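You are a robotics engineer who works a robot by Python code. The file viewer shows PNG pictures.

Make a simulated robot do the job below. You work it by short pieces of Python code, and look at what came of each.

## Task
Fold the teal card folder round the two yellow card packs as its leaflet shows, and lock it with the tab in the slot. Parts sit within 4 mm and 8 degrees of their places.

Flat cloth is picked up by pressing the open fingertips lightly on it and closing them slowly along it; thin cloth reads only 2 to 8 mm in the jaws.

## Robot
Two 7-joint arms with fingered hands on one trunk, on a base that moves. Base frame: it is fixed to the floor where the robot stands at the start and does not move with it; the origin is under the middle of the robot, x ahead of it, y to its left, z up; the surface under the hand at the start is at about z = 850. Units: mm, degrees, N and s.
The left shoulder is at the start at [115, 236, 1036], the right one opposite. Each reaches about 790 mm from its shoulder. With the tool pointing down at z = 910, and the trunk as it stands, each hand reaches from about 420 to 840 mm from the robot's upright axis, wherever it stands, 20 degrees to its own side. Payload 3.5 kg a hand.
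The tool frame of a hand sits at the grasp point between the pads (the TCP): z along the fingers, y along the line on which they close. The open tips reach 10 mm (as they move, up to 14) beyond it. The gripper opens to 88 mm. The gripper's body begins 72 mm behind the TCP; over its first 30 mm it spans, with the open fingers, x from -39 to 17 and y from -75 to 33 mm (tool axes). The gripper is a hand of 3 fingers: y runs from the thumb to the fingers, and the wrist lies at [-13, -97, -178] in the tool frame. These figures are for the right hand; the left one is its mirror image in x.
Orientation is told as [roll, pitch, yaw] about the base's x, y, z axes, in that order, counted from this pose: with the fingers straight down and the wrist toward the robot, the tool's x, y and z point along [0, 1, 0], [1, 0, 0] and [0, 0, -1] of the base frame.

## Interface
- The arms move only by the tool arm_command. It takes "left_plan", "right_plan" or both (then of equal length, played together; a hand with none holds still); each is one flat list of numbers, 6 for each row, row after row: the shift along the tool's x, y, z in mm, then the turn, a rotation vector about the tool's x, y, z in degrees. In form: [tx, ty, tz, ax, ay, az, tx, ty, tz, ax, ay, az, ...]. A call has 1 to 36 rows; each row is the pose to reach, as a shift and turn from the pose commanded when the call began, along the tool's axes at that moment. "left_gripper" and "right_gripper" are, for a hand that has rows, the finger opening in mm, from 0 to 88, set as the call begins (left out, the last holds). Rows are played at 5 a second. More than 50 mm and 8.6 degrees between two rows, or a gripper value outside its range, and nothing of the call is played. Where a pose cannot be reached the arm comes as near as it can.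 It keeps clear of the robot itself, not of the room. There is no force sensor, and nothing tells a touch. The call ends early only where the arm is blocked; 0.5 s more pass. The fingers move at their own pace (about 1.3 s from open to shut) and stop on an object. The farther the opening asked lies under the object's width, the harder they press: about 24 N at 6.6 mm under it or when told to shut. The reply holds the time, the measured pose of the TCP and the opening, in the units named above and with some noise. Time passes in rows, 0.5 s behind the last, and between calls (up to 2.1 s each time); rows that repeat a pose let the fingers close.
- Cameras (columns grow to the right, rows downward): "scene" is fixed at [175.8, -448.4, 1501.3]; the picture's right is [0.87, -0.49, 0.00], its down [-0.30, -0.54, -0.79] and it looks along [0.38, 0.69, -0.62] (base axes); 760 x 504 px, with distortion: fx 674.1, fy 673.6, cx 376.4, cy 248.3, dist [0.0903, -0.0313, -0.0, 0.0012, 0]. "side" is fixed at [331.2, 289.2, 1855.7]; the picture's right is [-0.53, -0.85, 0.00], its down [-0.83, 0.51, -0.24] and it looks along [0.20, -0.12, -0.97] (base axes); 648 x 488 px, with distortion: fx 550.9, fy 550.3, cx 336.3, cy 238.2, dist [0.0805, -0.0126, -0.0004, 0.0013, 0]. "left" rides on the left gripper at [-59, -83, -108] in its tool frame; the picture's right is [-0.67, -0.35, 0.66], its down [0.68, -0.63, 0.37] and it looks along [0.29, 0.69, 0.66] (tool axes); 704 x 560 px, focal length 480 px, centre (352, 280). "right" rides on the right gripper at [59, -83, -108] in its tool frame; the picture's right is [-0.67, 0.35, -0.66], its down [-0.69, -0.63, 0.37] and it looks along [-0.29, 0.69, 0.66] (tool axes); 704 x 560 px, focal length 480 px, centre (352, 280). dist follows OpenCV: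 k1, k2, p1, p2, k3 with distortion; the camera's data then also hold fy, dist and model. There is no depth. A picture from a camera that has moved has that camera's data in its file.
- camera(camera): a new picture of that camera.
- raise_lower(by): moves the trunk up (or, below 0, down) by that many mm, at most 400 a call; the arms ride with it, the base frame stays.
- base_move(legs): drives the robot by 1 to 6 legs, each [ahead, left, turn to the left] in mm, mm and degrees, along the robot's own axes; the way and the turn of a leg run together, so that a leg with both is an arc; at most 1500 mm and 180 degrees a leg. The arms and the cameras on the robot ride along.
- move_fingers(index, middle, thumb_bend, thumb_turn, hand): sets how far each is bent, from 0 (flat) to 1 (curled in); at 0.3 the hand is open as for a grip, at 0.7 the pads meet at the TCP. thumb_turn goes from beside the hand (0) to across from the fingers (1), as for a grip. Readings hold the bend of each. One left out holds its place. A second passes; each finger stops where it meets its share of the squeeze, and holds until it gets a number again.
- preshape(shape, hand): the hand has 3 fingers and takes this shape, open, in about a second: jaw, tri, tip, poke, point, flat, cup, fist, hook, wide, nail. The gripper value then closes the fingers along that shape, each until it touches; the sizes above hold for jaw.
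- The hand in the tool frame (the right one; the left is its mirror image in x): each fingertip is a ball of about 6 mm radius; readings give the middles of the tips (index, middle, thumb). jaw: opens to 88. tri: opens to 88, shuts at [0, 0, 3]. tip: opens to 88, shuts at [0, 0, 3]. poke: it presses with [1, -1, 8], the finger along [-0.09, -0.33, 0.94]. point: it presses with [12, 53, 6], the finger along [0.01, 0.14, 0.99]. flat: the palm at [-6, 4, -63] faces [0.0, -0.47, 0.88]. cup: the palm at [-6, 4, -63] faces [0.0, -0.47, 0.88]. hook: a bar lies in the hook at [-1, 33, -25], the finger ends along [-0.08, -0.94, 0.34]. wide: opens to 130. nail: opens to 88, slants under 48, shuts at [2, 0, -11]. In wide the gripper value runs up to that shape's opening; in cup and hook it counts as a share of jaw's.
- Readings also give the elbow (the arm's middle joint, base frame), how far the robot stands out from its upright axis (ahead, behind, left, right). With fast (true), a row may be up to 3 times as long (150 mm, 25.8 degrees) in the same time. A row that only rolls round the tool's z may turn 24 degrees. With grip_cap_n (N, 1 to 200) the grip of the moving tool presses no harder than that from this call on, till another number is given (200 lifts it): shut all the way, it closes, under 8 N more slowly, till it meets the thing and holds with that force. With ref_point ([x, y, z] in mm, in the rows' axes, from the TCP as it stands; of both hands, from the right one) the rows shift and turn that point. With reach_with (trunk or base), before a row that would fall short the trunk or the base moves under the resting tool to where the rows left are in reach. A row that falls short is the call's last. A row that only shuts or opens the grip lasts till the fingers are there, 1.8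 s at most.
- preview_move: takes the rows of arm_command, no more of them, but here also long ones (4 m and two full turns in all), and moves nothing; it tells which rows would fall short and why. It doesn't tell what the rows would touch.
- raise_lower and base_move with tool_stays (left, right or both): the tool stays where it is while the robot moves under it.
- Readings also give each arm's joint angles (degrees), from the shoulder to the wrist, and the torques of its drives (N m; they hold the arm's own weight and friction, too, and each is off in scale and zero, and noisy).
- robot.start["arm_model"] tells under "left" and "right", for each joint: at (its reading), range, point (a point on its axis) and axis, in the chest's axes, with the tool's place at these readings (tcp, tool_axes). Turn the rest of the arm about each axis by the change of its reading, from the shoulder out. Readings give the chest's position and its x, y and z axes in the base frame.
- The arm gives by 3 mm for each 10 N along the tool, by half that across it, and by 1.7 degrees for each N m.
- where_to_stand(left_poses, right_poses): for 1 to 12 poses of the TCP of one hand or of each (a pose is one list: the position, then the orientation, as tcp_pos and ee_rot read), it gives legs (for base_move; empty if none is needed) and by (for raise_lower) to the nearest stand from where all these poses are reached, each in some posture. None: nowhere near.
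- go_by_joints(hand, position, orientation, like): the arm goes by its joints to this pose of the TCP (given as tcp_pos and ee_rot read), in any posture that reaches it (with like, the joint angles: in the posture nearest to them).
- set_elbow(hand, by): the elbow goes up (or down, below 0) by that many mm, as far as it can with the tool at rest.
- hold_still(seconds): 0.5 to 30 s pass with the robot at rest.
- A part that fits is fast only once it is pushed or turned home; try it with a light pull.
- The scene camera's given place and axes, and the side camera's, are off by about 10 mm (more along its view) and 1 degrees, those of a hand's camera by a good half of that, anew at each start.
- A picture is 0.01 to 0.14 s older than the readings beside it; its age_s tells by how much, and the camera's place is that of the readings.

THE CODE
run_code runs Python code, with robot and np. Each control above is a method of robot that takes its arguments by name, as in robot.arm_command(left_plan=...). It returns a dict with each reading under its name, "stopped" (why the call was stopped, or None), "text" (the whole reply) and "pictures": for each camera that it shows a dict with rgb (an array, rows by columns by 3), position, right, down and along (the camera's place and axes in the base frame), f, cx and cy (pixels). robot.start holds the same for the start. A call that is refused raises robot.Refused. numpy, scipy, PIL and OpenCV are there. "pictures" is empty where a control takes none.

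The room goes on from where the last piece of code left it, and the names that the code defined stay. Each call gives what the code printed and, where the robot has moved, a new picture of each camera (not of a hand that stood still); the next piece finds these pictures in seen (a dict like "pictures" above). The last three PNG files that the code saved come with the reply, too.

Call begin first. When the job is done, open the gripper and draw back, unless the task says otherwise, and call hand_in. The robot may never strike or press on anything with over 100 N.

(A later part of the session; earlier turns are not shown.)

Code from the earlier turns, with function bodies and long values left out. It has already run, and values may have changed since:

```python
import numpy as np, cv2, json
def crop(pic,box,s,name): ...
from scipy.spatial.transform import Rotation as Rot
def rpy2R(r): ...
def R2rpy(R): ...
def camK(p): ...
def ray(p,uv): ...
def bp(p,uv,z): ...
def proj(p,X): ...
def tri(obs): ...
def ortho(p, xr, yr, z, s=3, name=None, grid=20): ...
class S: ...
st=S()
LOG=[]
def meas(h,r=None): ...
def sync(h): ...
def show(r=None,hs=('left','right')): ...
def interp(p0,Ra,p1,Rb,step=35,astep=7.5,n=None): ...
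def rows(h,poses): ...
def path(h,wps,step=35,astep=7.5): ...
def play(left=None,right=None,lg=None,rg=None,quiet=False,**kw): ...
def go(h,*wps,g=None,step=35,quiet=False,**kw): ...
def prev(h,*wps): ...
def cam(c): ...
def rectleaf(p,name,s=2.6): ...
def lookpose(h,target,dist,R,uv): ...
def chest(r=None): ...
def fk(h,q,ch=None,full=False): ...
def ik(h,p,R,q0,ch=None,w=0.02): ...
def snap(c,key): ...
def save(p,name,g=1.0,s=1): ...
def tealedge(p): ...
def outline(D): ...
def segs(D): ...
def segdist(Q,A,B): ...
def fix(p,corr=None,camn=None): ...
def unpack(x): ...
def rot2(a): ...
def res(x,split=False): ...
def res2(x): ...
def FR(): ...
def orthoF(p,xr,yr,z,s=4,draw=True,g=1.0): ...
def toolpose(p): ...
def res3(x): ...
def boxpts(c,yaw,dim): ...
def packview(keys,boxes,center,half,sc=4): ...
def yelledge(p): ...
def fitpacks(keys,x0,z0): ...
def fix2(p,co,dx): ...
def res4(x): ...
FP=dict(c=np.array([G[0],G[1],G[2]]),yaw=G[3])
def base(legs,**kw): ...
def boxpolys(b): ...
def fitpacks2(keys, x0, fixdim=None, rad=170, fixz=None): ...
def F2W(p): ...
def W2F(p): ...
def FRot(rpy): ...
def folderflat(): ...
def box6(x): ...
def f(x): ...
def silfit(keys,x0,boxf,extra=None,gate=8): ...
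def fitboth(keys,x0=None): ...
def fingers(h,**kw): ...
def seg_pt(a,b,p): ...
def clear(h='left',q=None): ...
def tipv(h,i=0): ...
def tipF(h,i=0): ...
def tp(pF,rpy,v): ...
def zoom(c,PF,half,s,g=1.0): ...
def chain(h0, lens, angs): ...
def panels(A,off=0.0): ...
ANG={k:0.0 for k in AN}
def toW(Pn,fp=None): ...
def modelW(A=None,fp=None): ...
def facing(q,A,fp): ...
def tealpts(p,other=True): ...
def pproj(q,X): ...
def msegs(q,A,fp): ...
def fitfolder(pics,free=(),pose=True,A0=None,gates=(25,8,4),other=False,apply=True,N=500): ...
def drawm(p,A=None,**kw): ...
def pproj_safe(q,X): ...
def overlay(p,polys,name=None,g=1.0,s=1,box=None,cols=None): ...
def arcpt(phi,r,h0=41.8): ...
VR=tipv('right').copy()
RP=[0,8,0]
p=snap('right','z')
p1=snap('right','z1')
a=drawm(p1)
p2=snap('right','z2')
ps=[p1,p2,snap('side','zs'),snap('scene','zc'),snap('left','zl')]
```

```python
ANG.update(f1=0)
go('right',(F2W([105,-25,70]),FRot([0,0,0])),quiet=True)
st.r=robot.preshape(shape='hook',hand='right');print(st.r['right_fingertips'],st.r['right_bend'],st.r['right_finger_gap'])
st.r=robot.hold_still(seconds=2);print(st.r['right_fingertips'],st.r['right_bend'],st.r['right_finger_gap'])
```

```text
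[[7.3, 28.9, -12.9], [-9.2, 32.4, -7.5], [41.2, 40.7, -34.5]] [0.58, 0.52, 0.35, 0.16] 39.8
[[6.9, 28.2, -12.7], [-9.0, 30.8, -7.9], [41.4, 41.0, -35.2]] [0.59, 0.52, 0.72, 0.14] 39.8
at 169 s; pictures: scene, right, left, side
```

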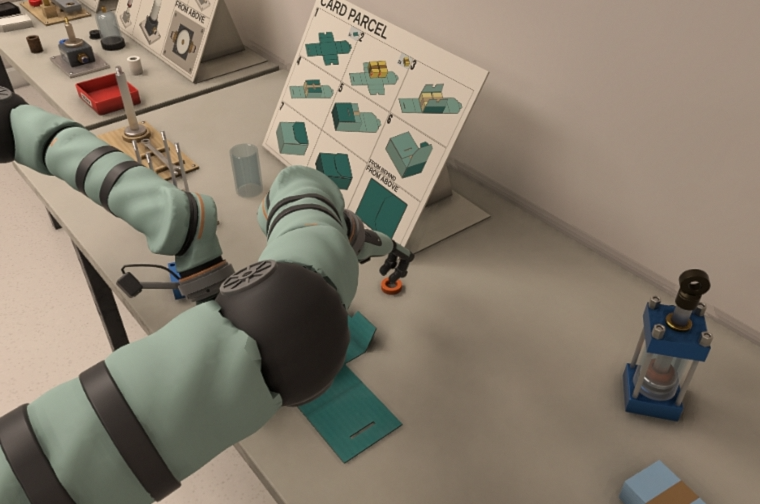

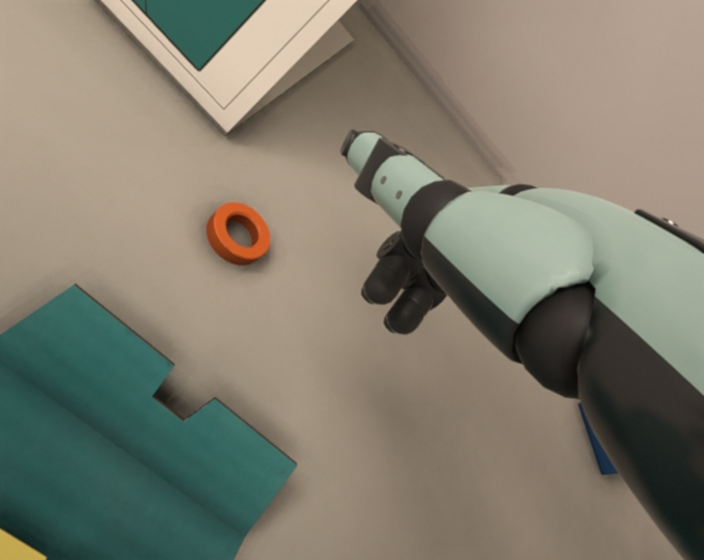

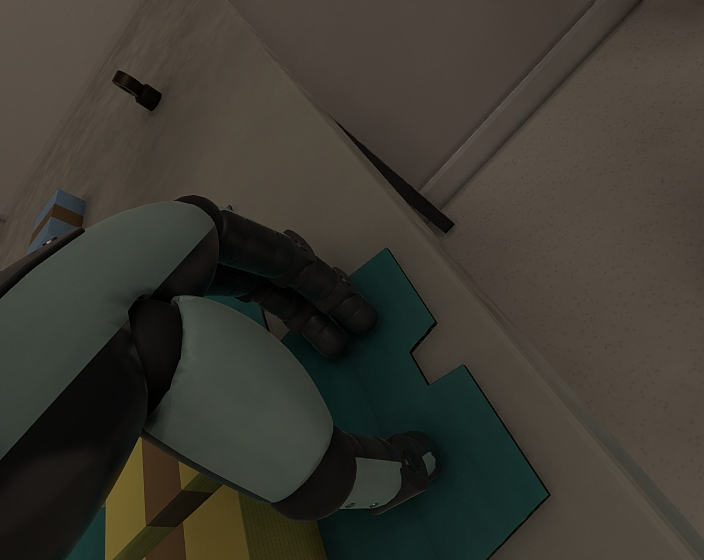

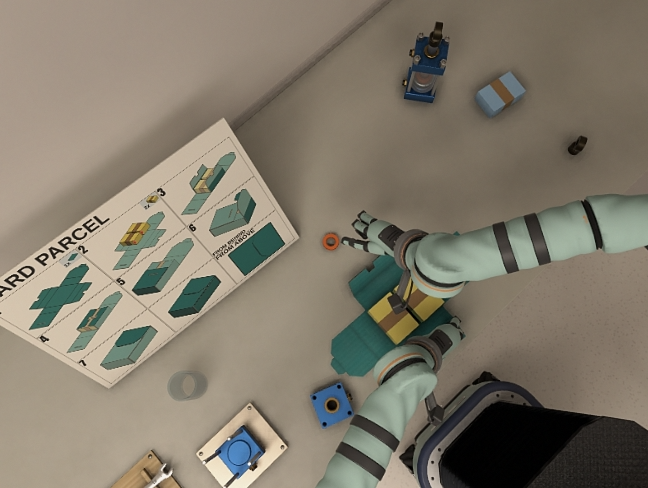

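```python
VR=tipv('right',0).copy();RP=[0,0,0];Y=-18
wp=[(112,45,20),(112,10.8,10),(95,10.8,4),(92.5,19,3),(88,27,3),(84,29,3),(80,18,3),(73,11,3),(66,12.5,3),(60,17,3),(54,21,3),(49.5,23,2)]
go('right',*[tp([X,Y,z],RP,VR)+(s_,) for X,z,s_ in wp],quiet=True);print(tipF('right'),tipv('right'),st.r['right_joint torques'])
p1=snap('right','z1');ANG.update(f1=88,f2=50);fitfolder([p1,snap('side','zs'),snap('scene','zc')],('f1','f2'),pose=False,other=True);save(drawm(p1),'a.png')
```

```text
[ 65.4 -21.   18.9] [  6.8  27.5 -13.6] [10.63, -6.67, 8.49, 7.48, 1.13, -1.07, -1.47]
folder [363.1 122.7 852.2] 8.1 {'f1': 88.1, 'f2': 53.3} n [500, 229, 78] med 0.91
at 177 s; pictures: scene, right, left, side, a.png
```

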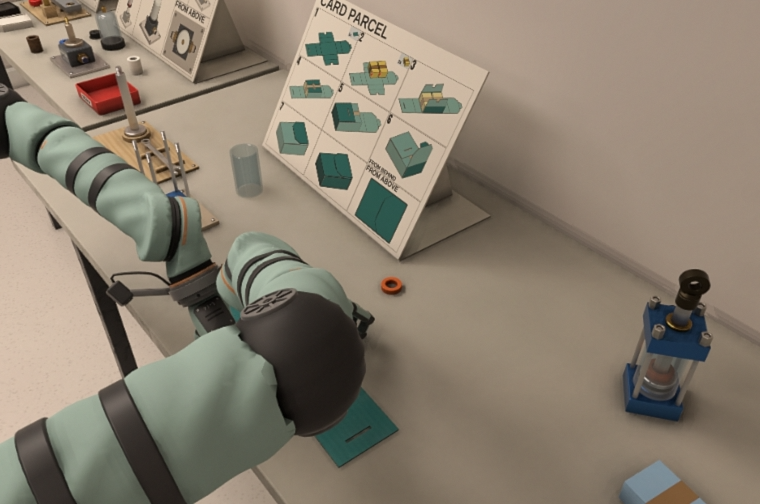

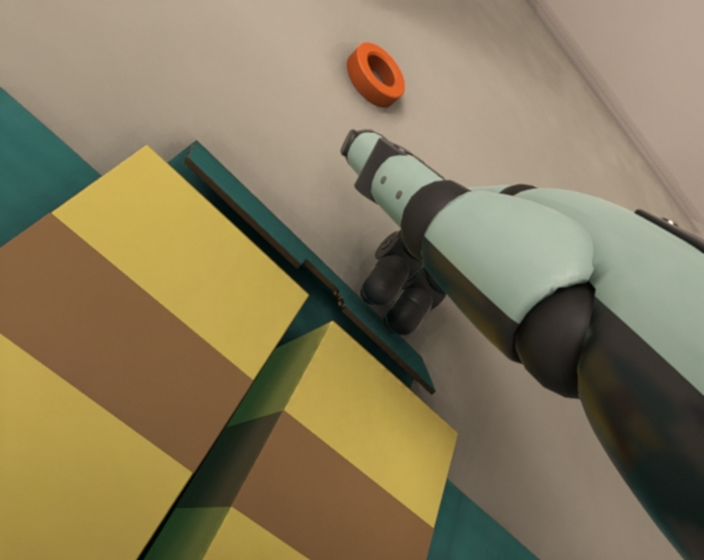

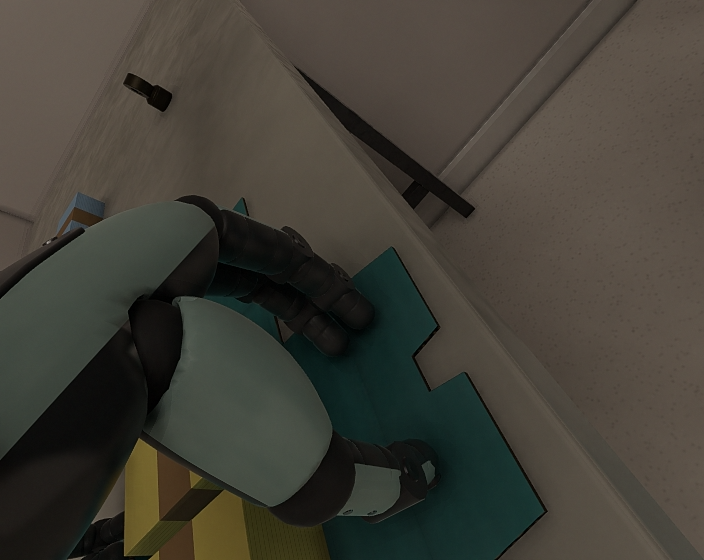

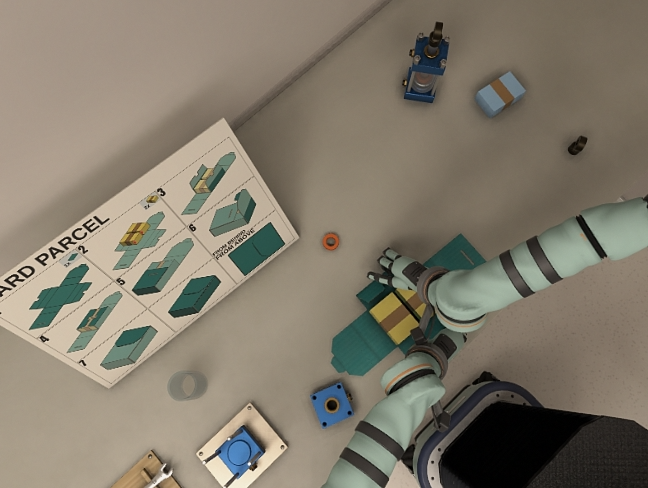

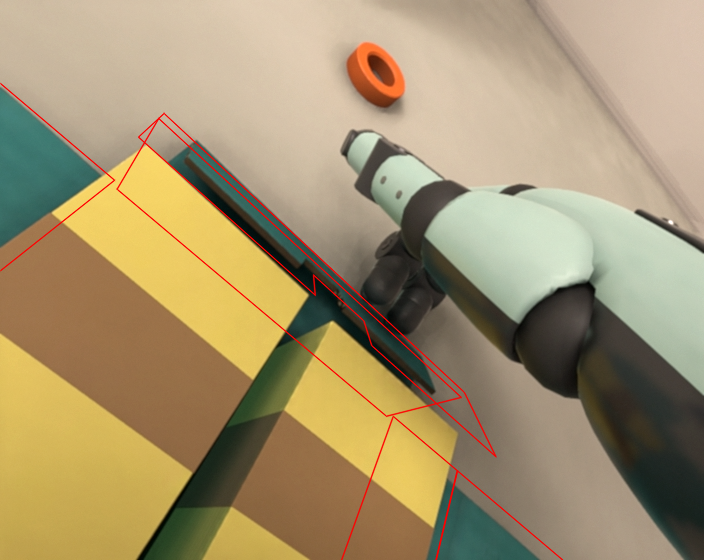

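```python
print(st.r['left_joint torques'],W2F(meas('left')[0]))
go('right',tp([85,Y,20],RP,VR)+(6,),tp([115,Y,25],RP,VR)+(10,),quiet=True);print(tipF('right'),st.r['right_joint torques'],st.r['left_joint torques'],W2F(meas('left')[0]))
go('left',(st.cmd['left'][0]+[0,0,10],None,3),(st.cmd['left'][0]+[0,0,50],None,15),quiet=True)
p,R=lookpose('left',F2W([10,0,20]),300,FRot([-25,0,-25]),(534,230));print(W2F(p))
go('left',(F2W([-70,60,100]),FRot([0,0,-70])),(p,R));print(clear())
ps=[snap(c,'z'+c) for c in('left','right','side','scene')]
ANG.update(f1=45,f2=48);fitfolder(ps,('f1',),gates=(40,16,8));fitfolder(ps,('f1','f2'),gates=(10,5))
bb=fitboth(['zleft','zside'])
save(np.hstack([drawm(p) for p in ps[:2]]),'a.png')
```

```text
[10.76, 5.75, 4.0, -5.47, -0.71, -0.16, 0.21] [-88.7  -1.2   9.4]
[123.7 -17.1  20.4] [12.51, 5.16, 6.73, -1.07, -0.39, -0.1, 0.08] [8.32, 4.57, 1.07, -0.06, -0.67, -1.2, -0.19] [-86.9  -2.    8.9]
[-22.7 148.6 112.7]
t 184.1 stopped None
  left [318.4, 265.5, 964.3] [-25.1, 0.0, -17.2] gap 44.0 cmd [319.8 266.7 964.9] [-25.    0.  -16.9] J [84.3, 76.7, -75.9, 110.1, 110.8, -42.9, 40.7]
82
folder [359.8 121.2 852.2] 6.7 {'f1': 0.3} n [500, 294, 500, 404] med 0.4
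folder [359.8 121.1 852.2] 6.7 {'f1': 0.1, 'f2': 76.6} n [500, 302, 489, 394] med 0.38
packs [-0.5 30.3 -0.6] -0.3 [ -0.9 -30.6  -0.6] 0.7
at 184 s; pictures: scene, right, left, side, a.png
```

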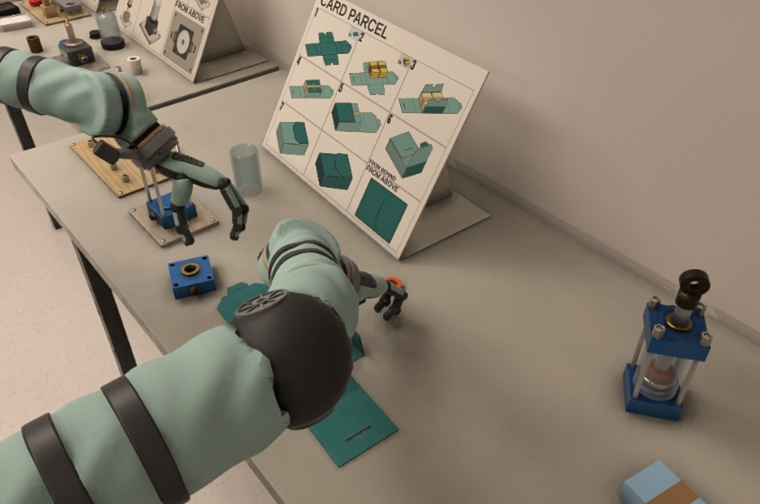

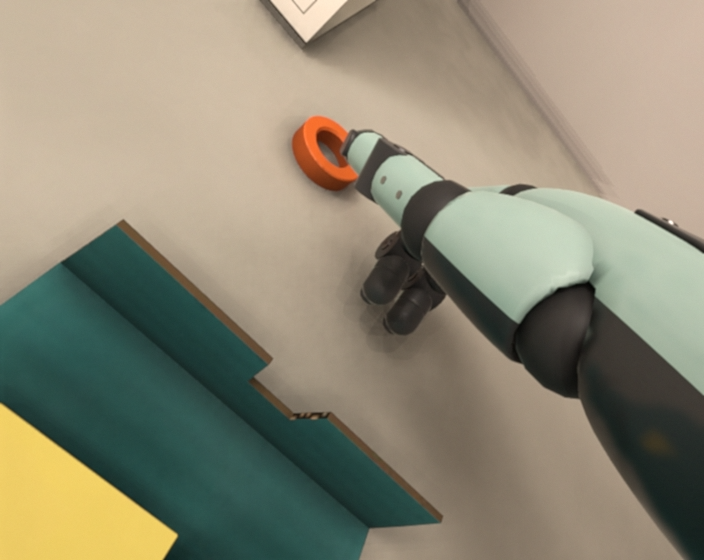

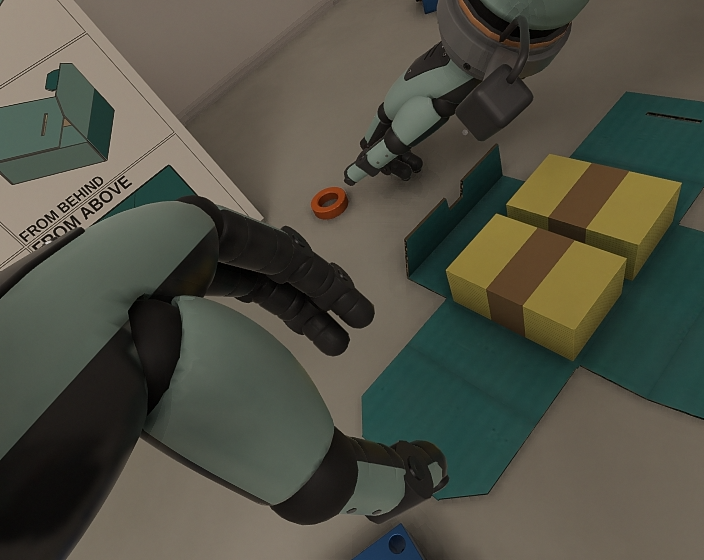

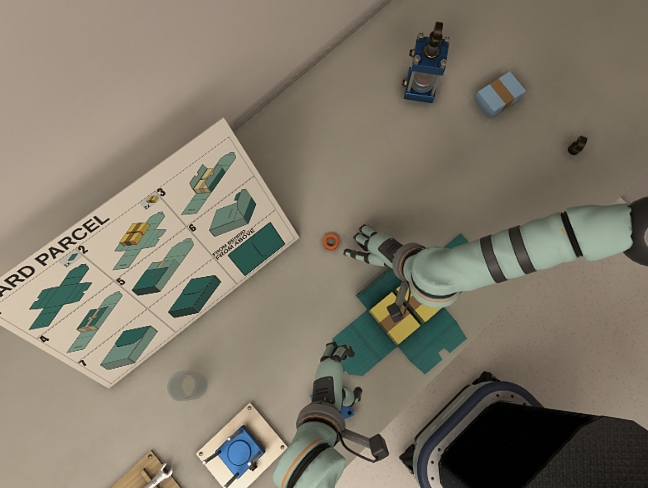

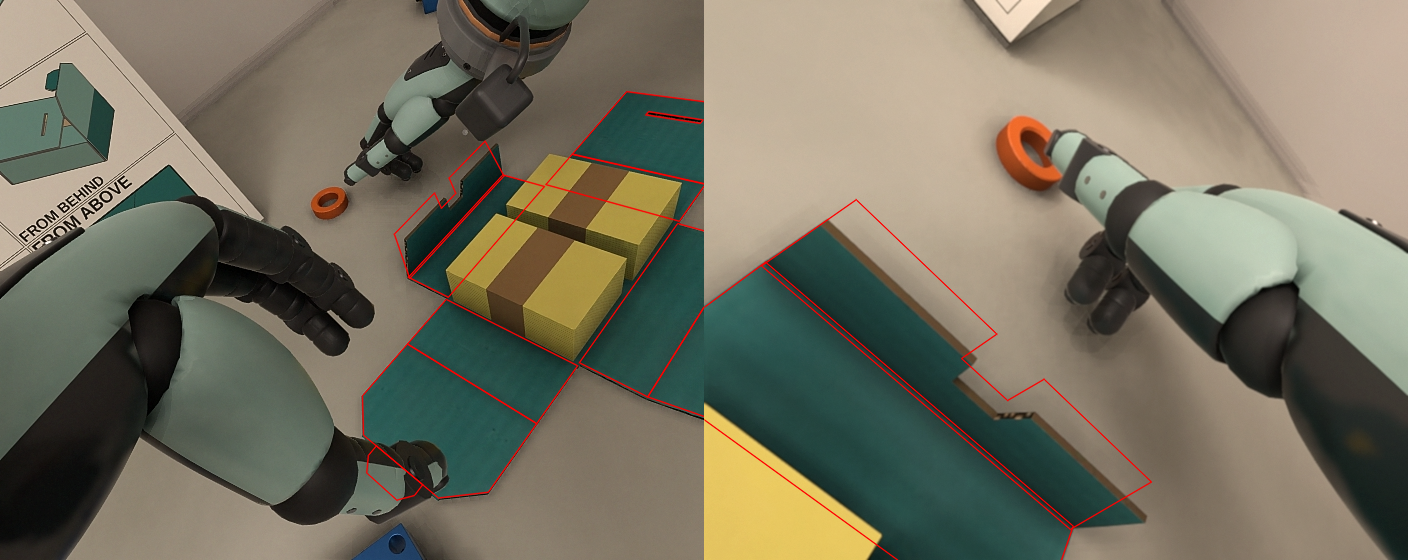

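```python
for t in LOG[-5:-3]:
    print([l for l in t.split('\n') if not any(l.startswith(k) for k in('left_','right_','chest','trunk','robot x','stands'))])
def caps(h,p,R,tips=None):
    m=np.array([1 if h=='right' else -1,1,1.]);W=lambda v:p+R@(np.array(v,float)*m)
    tips=tips or st.r[h+'_fingertips'];T=[p+R@np.array(t) for t in tips]
    return {'cam':(W([62,-91,-116]),W([25,-85,-140]),22),'wrist':(W([-13,-66,-137]),W([-13,-97,-178]),44),
            'palm':(W([-10,-45,-108]),W([-5,15,-76]),25),'idx':(W([8,32,-62]),T[0],9),'mid':(W([-10,32,-62]),T[1],9),'th':(W([3,-25,-70]),T[2],10)}
def segseg(a,b,c,d):
    t=np.linspace(0,1,9)[:,None];A=a+(b-a)*t;e=d-c;s=np.clip((A-c)@e/(e@e+1e-9),0,1)[:,None]
    return np.linalg.norm(A-c-s*e,axis=1).min()
def hh(L=None,Rr=None,parts=None):
    a=caps('left',*(L or st.cmd['left']));b=caps('right',*(Rr or st.cmd['right']))
    return min((round(segseg(u[0],u[1],v[0],v[1])-u[2]-v[2]),i,j) for i,u in a.items() for j,v in b.items())
_play=play
def play(left=None,right=None,lg=None,rg=None,quiet=False,minc=3,**kw):
    n=max(len(left or []),len(right or []));worst=(999,)
    for i in range(n):
        L=left[min(i,len(left)-1)] if left else None;Rr=right[min(i,len(right)-1)] if right else None
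        worst=min(worst,hh(L,Rr))
    if worst[0]<minc and worst[0]<hh()[0]: raise RuntimeError('hands too close %s'%(worst,))
    if left:
        q=np.array(st.r['left_joint angles']);c=[]
        for i in sorted(set(list(range(2,len(left),4))+[len(left)-1])):
            q,e=ik('left',*left[i],q);c.append(clear('left',q))
        if min(c)<10: raise RuntimeError('left arm near rods %s'%c)
    r=_play(left,right,lg,rg,quiet,**kw)
    ex=[l for l in r['text'].split('\n') if 'short' in l or 'block' in l]
    if ex: print('!!',ex)
    for h,v in(('left',left),('right',right)):
        if v:
            d=np.linalg.norm(meas(h)[0]-st.cmd[h][0])
            if d>7 or ex: print('!! off by',h,meas(h)[0]-st.cmd[h][0])
    return r
def resync(h,n=4):
    # average the frozen noise over a few tiny moves
    sync(h);p,R=st.cmd[h];dp=[];dr=[]
    for i in range(n):
        _play(**{h:[(p+[0,0,(i%2)*2+1],R)]},quiet=True);a,b=meas(h);dp.append(a-st.cmd[h][0]);dr.append(Rot.from_matrix(b@R.T).as_rotvec())
    st.cmd[h]=(st.cmd[h][0]+np.mean(dp,0),Rot.from_rotvec(np.mean(dr,0)).as_matrix()@R)
print(meas('right')[0]-st.cmd['right'][0],meas('left')[0]-st.cmd['left'][0])
resync('right');resync('left');print(hh())
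ANG.update(f1=0,f2=95);fitfolder(ps,('f2',),gates=(10,5));
```

```text
['time_s: 176.8', "right joints allow a turn about the tool's z of: [0.0, -50.0]"]
['time_s: 177.3', 'right hand out of reach, approached as far as the arm can: row 2 (row 2: the arm would meet the other arm; short by 5.0 mm and 0.0 degrees)', "right joints allow a turn about the tool's z of: [0.0, -50.0]"]
[10.8  1.8 -7.1] [-1.4 -1.2 -0.6]
(65, 'idx', 'cam')
folder [359.9 121.2 852.2] 6.7 {'f2': 94.7} n [500, 500, 487, 418] med 0.35
at 189 s; pictures: scene, right, left, side
```

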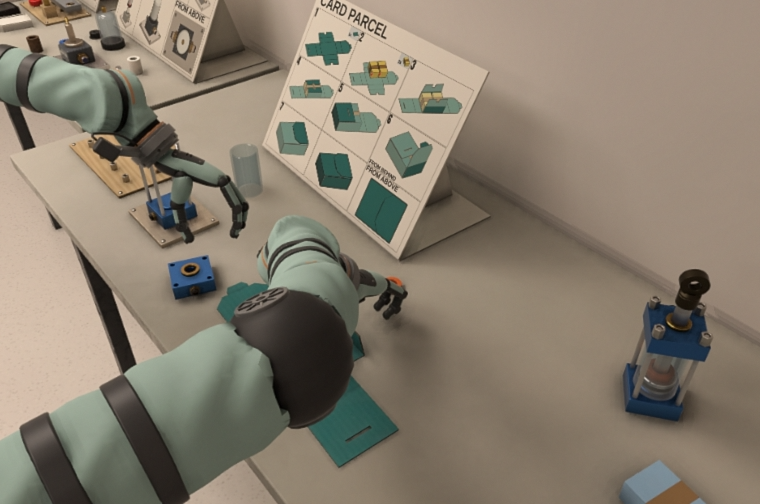

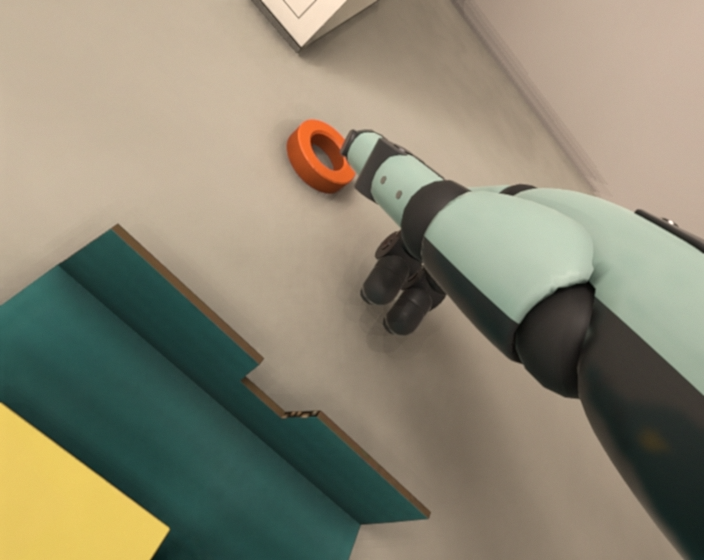

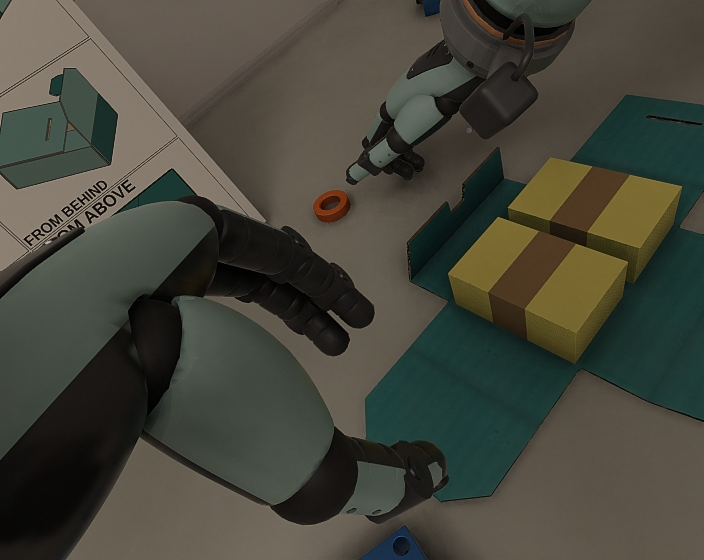

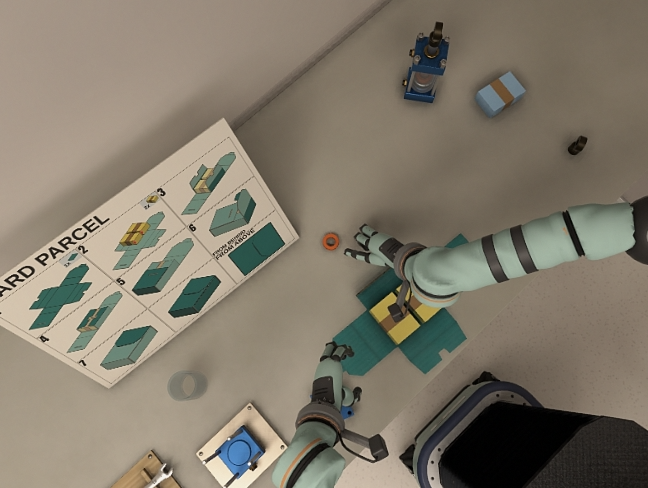

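```python
go('right',(F2W([100,-28,75]),FRot([0,0,0])),quiet=True)
st.r=robot.preshape(shape='jaw',hand='right');st.r=robot.hold_still(seconds=1.5)
go('left',(F2W([0,108,60]),FRot([0,0,-90])),(F2W([0,108,14]),None,12),(F2W([0,108,4.5]),None,2),quiet=True);print(W2F(meas('left')[0]),st.r['left_joint torques'],clear())
go('right',(F2W([73,-28,55]),FRot([0,8,0])),g=24,quiet=True)
play(right=[st.cmd['right']]*4,quiet=True);print(st.r['right_fingertips'],st.r['right_bend'],hh())
ps=[snap(c,'z'+c) for c in('left','right','side','scene')];fitfolder(ps,('f2',),gates=(10,5));
```

```text
[  0.7 106.8   9.2] [8.76, 3.88, 2.23, 1.03, -0.46, -0.44, -0.09] 38
[[5.0, 18.0, 4.0], [-9.7, 17.1, 3.6], [0.3, -19.9, 1.4]] [0.6, 0.6, 0.58, 1.0] (71, 'palm', 'cam')
folder [360.6 121.2 852.2] 6.6 {'f2': 95.9} n [500, 500, 408, 283] med 0.53
at 199 s; pictures: scene, right, left, side
```

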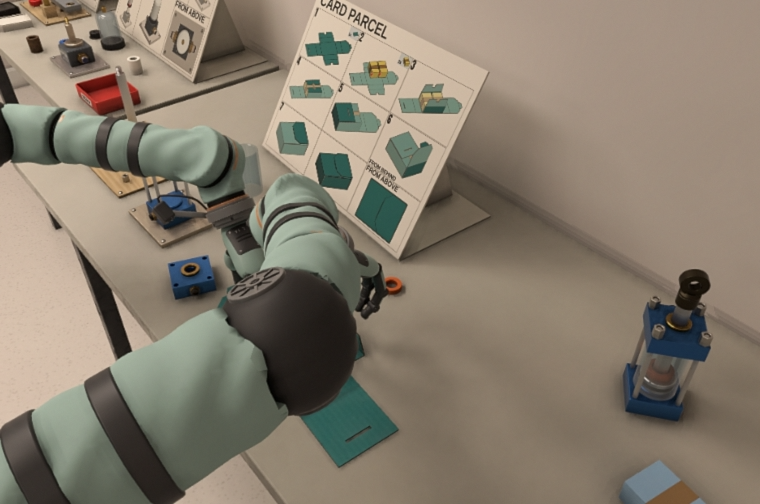

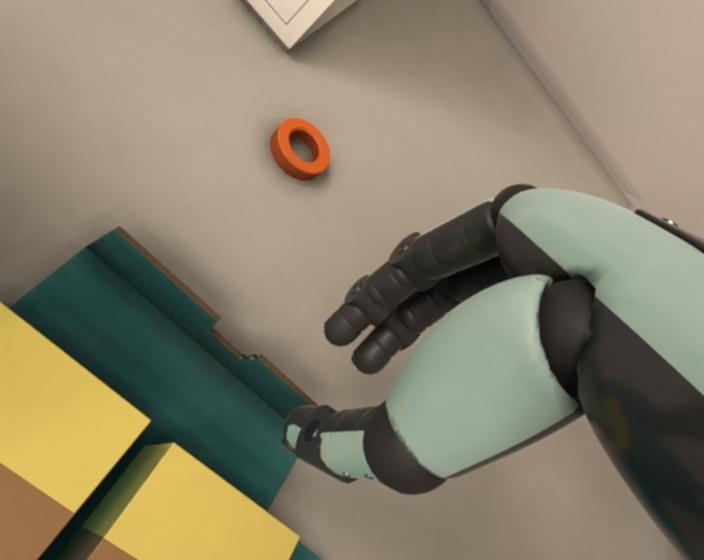

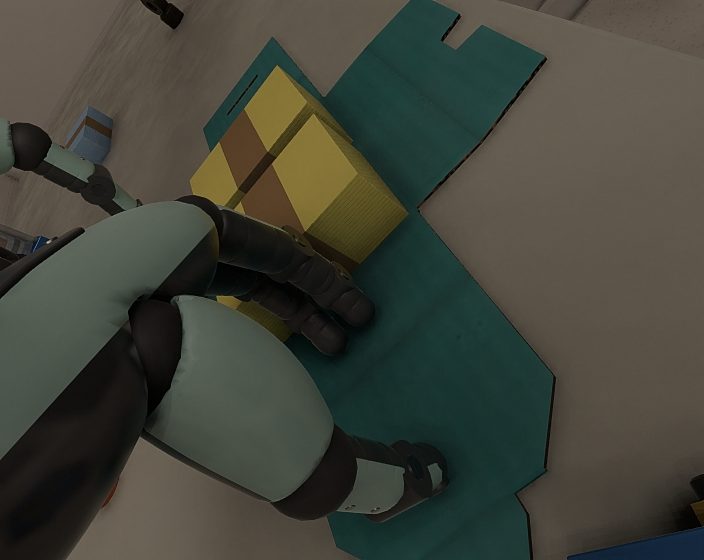

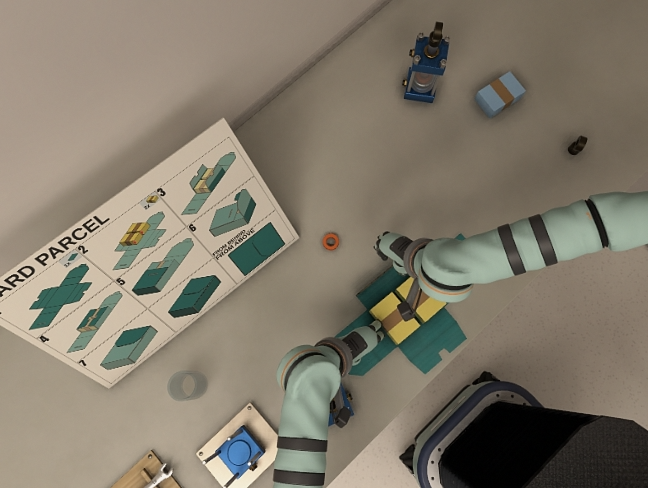

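```python
VP=np.array([0,-0.5,3.])
def wingpt(f1,A,s,sg=1,h0=41.8,L=33):
    h=np.array([h0+L*np.cos(np.radians(f1)),-1+L*np.sin(np.radians(f1))])+s*np.array([np.cos(np.radians(A)),np.sin(np.radians(A))])
    return sg*h[0],h[1]
X,z=wingpt(0,88,25)
go('right',tp([X,-28,z],[0,5,0],VP)+(8,),quiet=True)
play(right=[st.cmd['right']]*3,rg=0,grip_cap_n=10,quiet=True);print(st.r['right_fingertips'],st.r['right_finger_gap'],st.r['right_joint torques'])
ims=[]
for seg in(np.arange(5,46,5),np.arange(50,93,5.25)):
    ps=[]
    for f1 in seg:
        A=88+f1*0.04;X,z=wingpt(f1,A,25);ps.append(tp([X,-28,z],[0,90-A+3,0],VP))
    play(right=ps,quiet=True);print(f1,W2F(meas('right')[0]),st.r['right_fingertips'],st.r['right_joint torques'])
    ANG.update(f1=f1,f2=A-f1);ims.append(drawm(snap('right','z')))
save(np.hstack(ims),'a.png')
```

```text
[[5.7, 3.0, 2.7], [-9.6, 3.9, 3.0], [0.6, -7.4, 1.8]] 0.1 [12.85, 4.78, 7.34, -1.06, -0.14, -0.16, 0.02]
45 [ 67.9 -27.4  50.2] [[5.7, 3.0, 2.7], [-9.0, 3.2, 3.0], [1.3, -7.0, 1.9]] [13.59, 6.16, 7.03, -2.3, -0.62, 0.14, 0.06]
92.0 [ 40.3 -26.4  60.7] [[3.6, 2.9, 2.9], [-9.0, 3.2, 3.0], [1.3, -7.0, 1.9]] [12.45, 4.9, 7.19, -1.01, -0.06, 0.04, -0.06]
at 207 s; pictures: scene, right, side, a.png
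```

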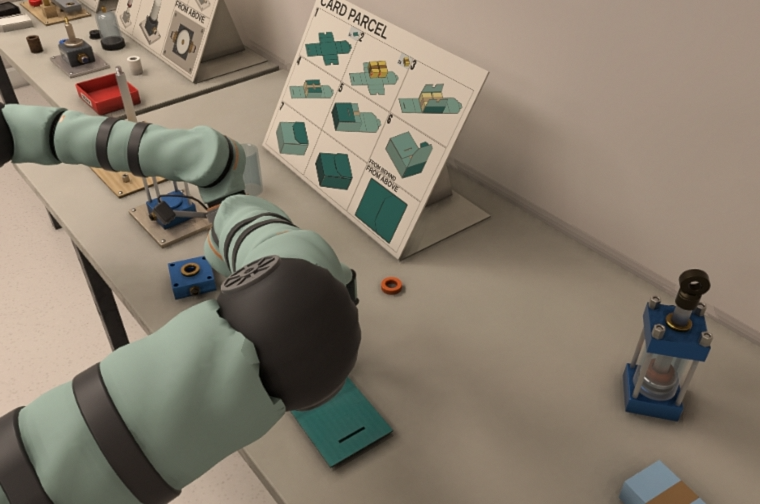

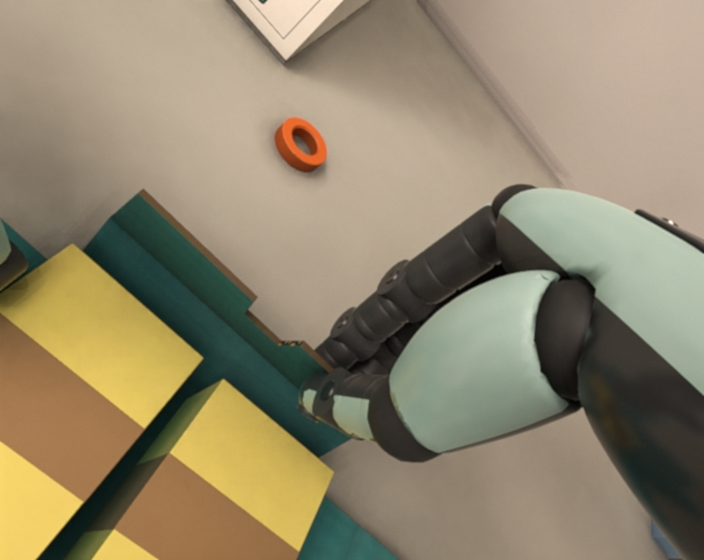

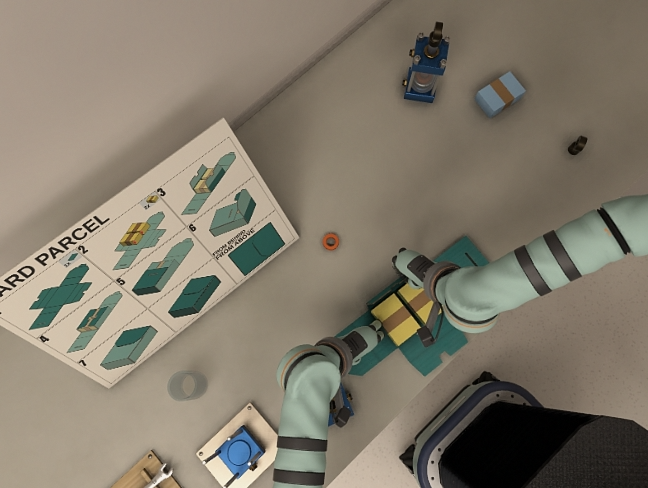

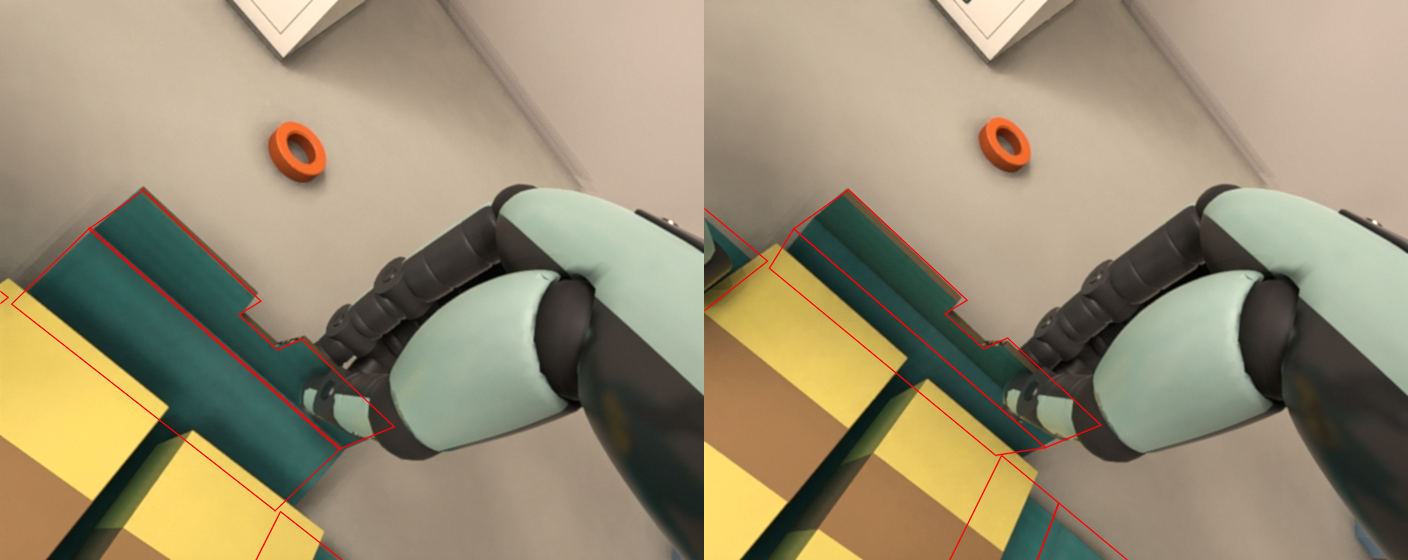

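```python
ps=path('right',[tp([42,-28,56],[0,10,0],VP)+(1,),tp([43,-28,56],[0,20,0],VP)+(0.3,)])
play(right=ps,quiet=True);print(W2F(meas('right')[0]),st.r['right_fingertips'],st.r['right_joint torques'])
p1=snap('right','z1');a=drawm(p1)
go('right',tp([52,-28,55],[0,15,0],VP)+(3,),quiet=True)
play(right=[st.cmd['right']]*3,rg=36,quiet=True)
go('right',(st.cmd['right'][0]+[0,0,35],None,10),quiet=True)
p,R=lookpose('right',F2W([30,0,25]),260,FRot([40,0,20]),(190,230));go('right',(p,R),quiet=True)
ps=[snap(c,'z'+c) for c in('left','right','side','scene')]
ANG.update(f1=50,f2=55);fitfolder(ps,('f1','f2'),gates=(30,12,5));
save(np.hstack([a,drawm(ps[1])]),'a.png')
```

```text
[ 45.8 -28.2  59.9] [[3.6, 2.9, 2.9], [-9.0, 3.2, 3.0], [1.3, -7.0, 1.9]] [12.57, 3.43, 8.08, -0.77, 0.36, -0.12, 0.1]
folder [355.1 119.9 852.2] 3.9 {'f1': 44.8, 'f2': 41.0} n [500, 500, 500, 500] med 0.47
at 215 s; pictures: scene, right, side, a.png
```

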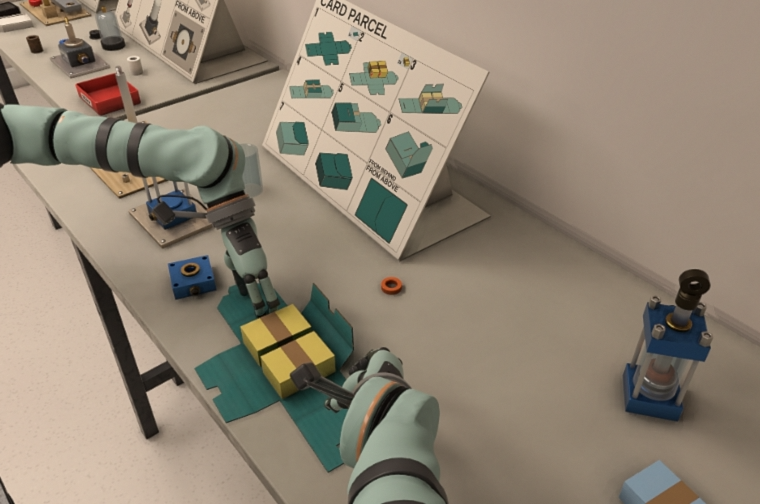

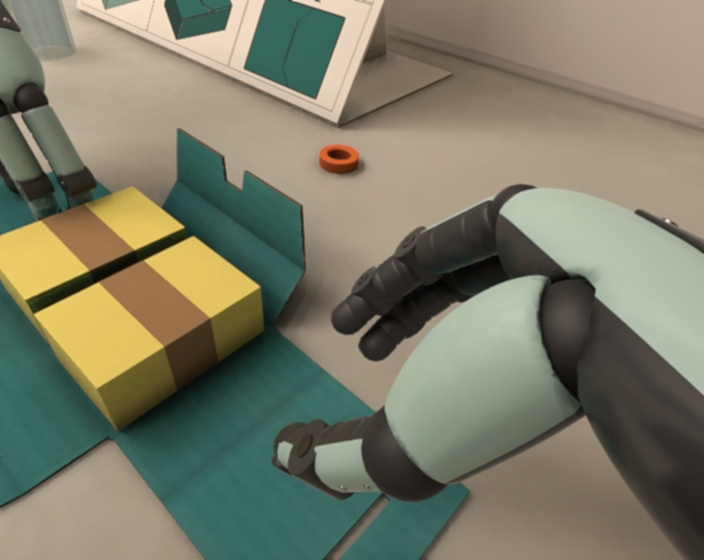

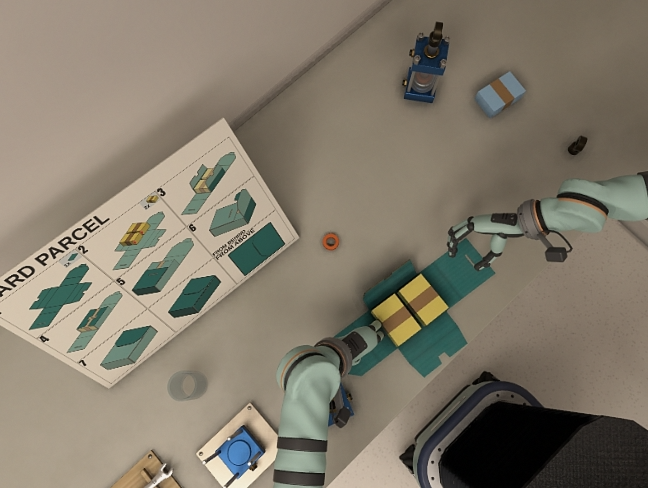

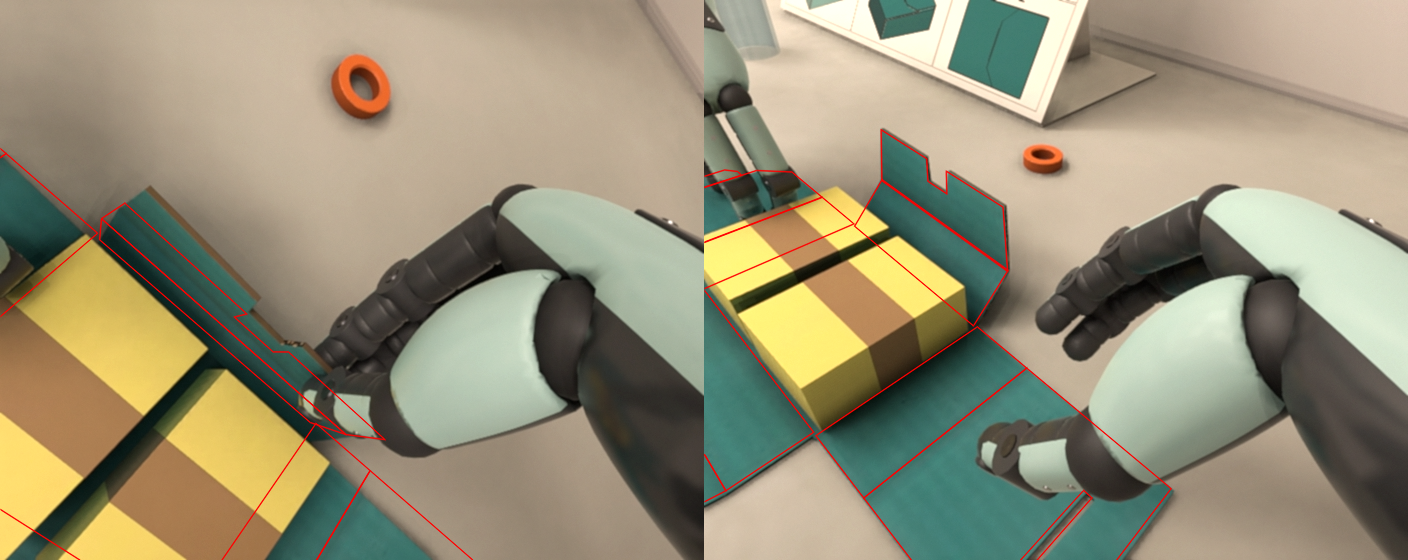

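```python
F0=dict(c=np.array([369.8,123.7,852.2]),yaw=10.3)
def Rz(a): return Rot.from_euler('z',a,degrees=True).as_matrix()
go('right',(F2W([0,-115,60]),FRot([10,0,0])),(F2W([0,-115,15]),FRot([0,0,0]),12),(F2W([0,-115,7]),None,2),g=45,quiet=True);print(W2F(meas('right')[0]),st.r['right_joint torques'])
go('left',(st.cmd['left'][0]+[0,0,2],None),quiet=True);print(st.r['left_joint torques'])
def drag(c1,yaw1,hands=('left','right'),step=3):
    c0=FP['c'].copy();y0=FP['yaw'];n=int(max(np.linalg.norm(c1-c0)/step,abs(yaw1-y0)/1.0))+1;pl={}
    for h in hands:
        p,R=st.cmd[h];pl[h]=[(c0+(c1-c0)*k/n+Rz((yaw1-y0)*k/n)@(p-c0),Rz((yaw1-y0)*k/n)@R) for k in range(1,n+1)]
    play(**pl,quiet=True);FP.update(c=np.array(c1),yaw=yaw1)
drag(F0['c']+Rz(10.3)@[-39,-45,0],10.3)
print(st.r['left_joint torques'],st.r['right_joint torques'])
ps=[snap(c,'z'+c) for c in('left','right','side','scene')];fitfolder(ps,(),gates=(30,12,5));print((FP['c']-F0['c'])@Rz(10.3))
save(np.hstack([drawm(ps[0]),drawm(ps[1])]),'a.png')
```

```text
[   0.3 -113.     9.4] [7.75, 2.41, 4.23, 0.22, 0.47, -0.09, -0.13]
[11.42, 4.75, 4.08, 1.73, 0.13, -0.2, 0.0]
[10.63, 3.68, 4.38, 1.75, 0.2, 0.02, -0.06] [6.66, 3.45, 3.6, 0.1, 0.37, 0.34, -0.05]
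folder [346.   95.8 852.2] 7.4 {} n [500, 500, 461, 399] med 0.4
[-28.4 -23.2   0. ]
at 223 s; pictures: scene, right, left, side, a.png
```

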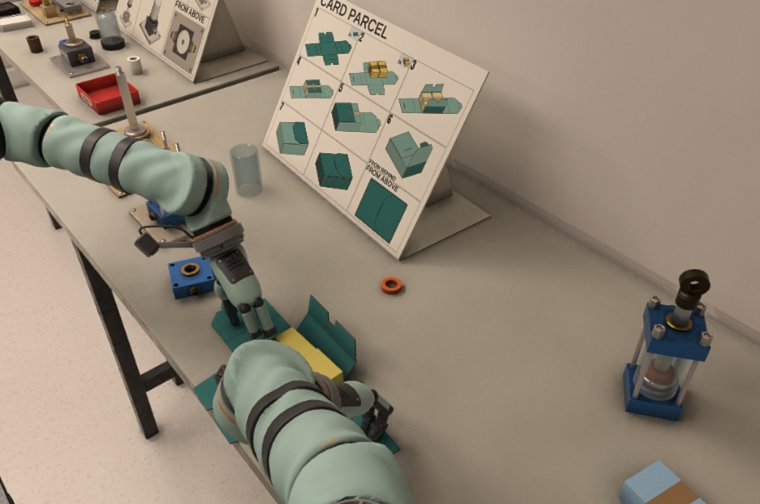

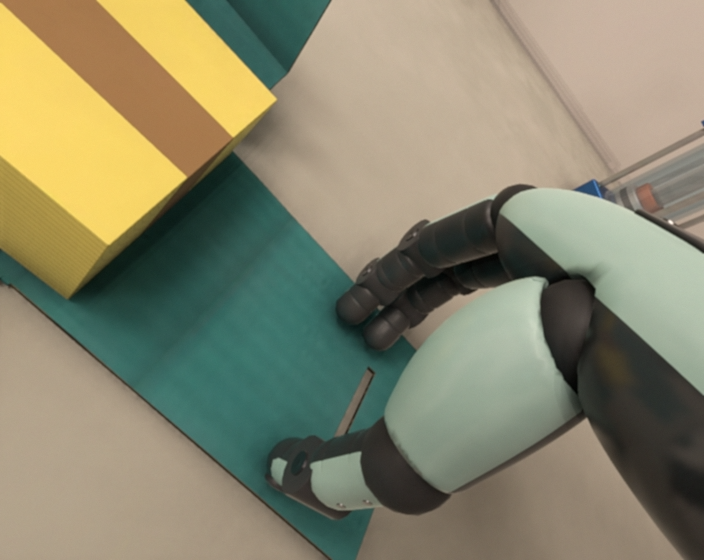

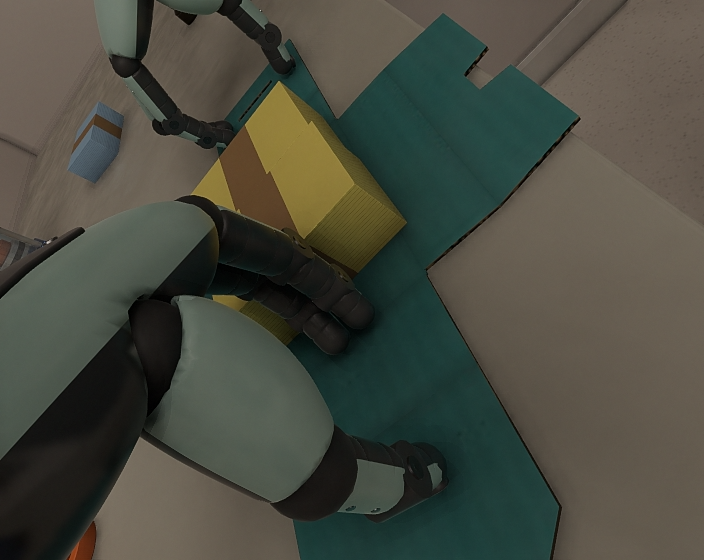

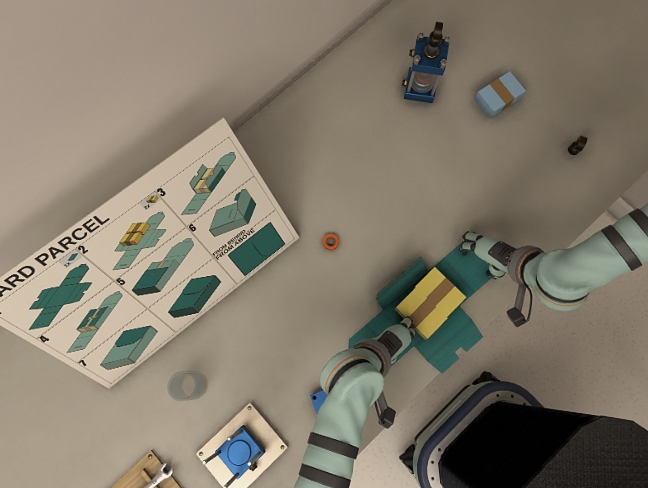

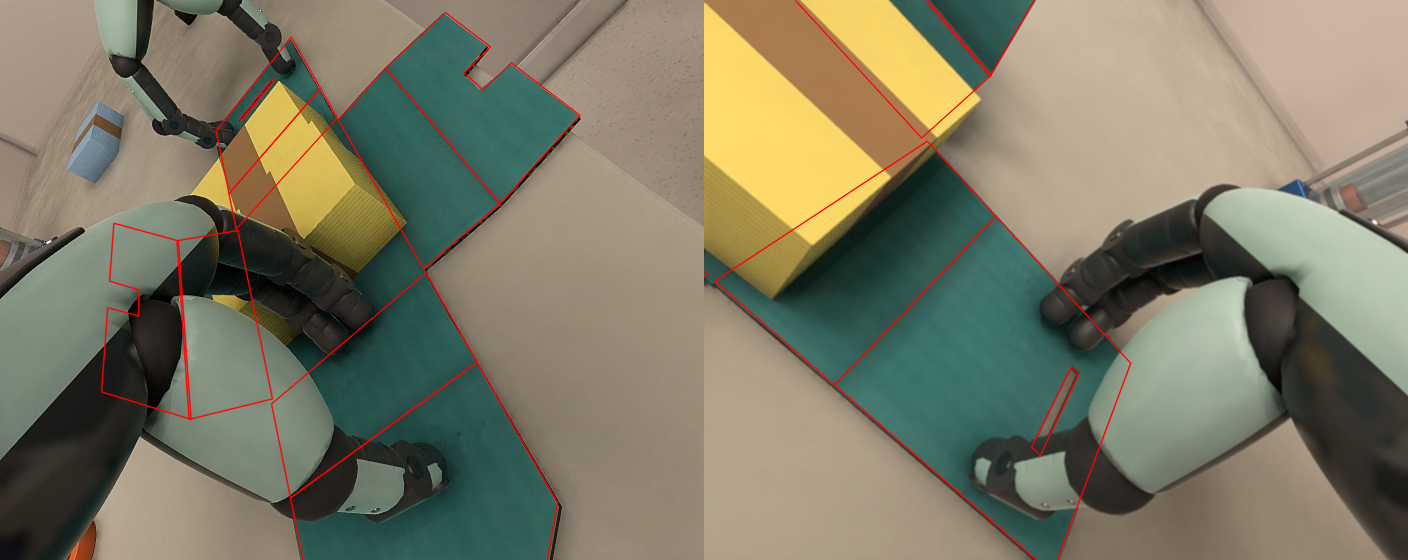

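```python
play(left=path('left',[(st.cmd['left'][0]+Rz(10)@[0,2,8],None,3),(st.cmd['left'][0]+Rz(10)@[0,15,70],None,15)]),right=path('right',[(st.cmd['right'][0]+[0,0,8],None,3),(st.cmd['right'][0]+[0,0,70],None,15)]),quiet=True)
def survey(free=(),packs=True,gates=(16,6),tgt=(0,0,20),dl=300,dr=290,name='a.png',px=None):
    pl,Rl=lookpose('left',F2W(tgt),dl,FRot([-20,5,-20]),(534,230));pr,Rr=lookpose('right',F2W(tgt),dr,FRot([20,5,15]),(180,230))
    play(left=path('left',[(pl,Rl)]),right=path('right',[(pr,Rr)]),quiet=True)
    ps=[snap(c,'z'+c) for c in('left','right','side','scene')];fitfolder(ps,free,gates=gates);print('F0',(FP['c']-F0['c'])@Rz(10.3))
    return ps
ps=survey(('f1','f2'))
save(np.hstack([orthoF(p,(-60,60),(-90,80),30,4,False,g) for p,g in zip(ps[:2],(1.6,1))]),'a.png')
```

```text
folder [345.7  96.1 852.2] 7.4 {'f1': 43.7, 'f2': 41.6} n [500, 500, 500, 500] med 0.58
F0 [-28.7 -22.9   0. ]
at 228 s; pictures: scene, right, left, side, a.png
```

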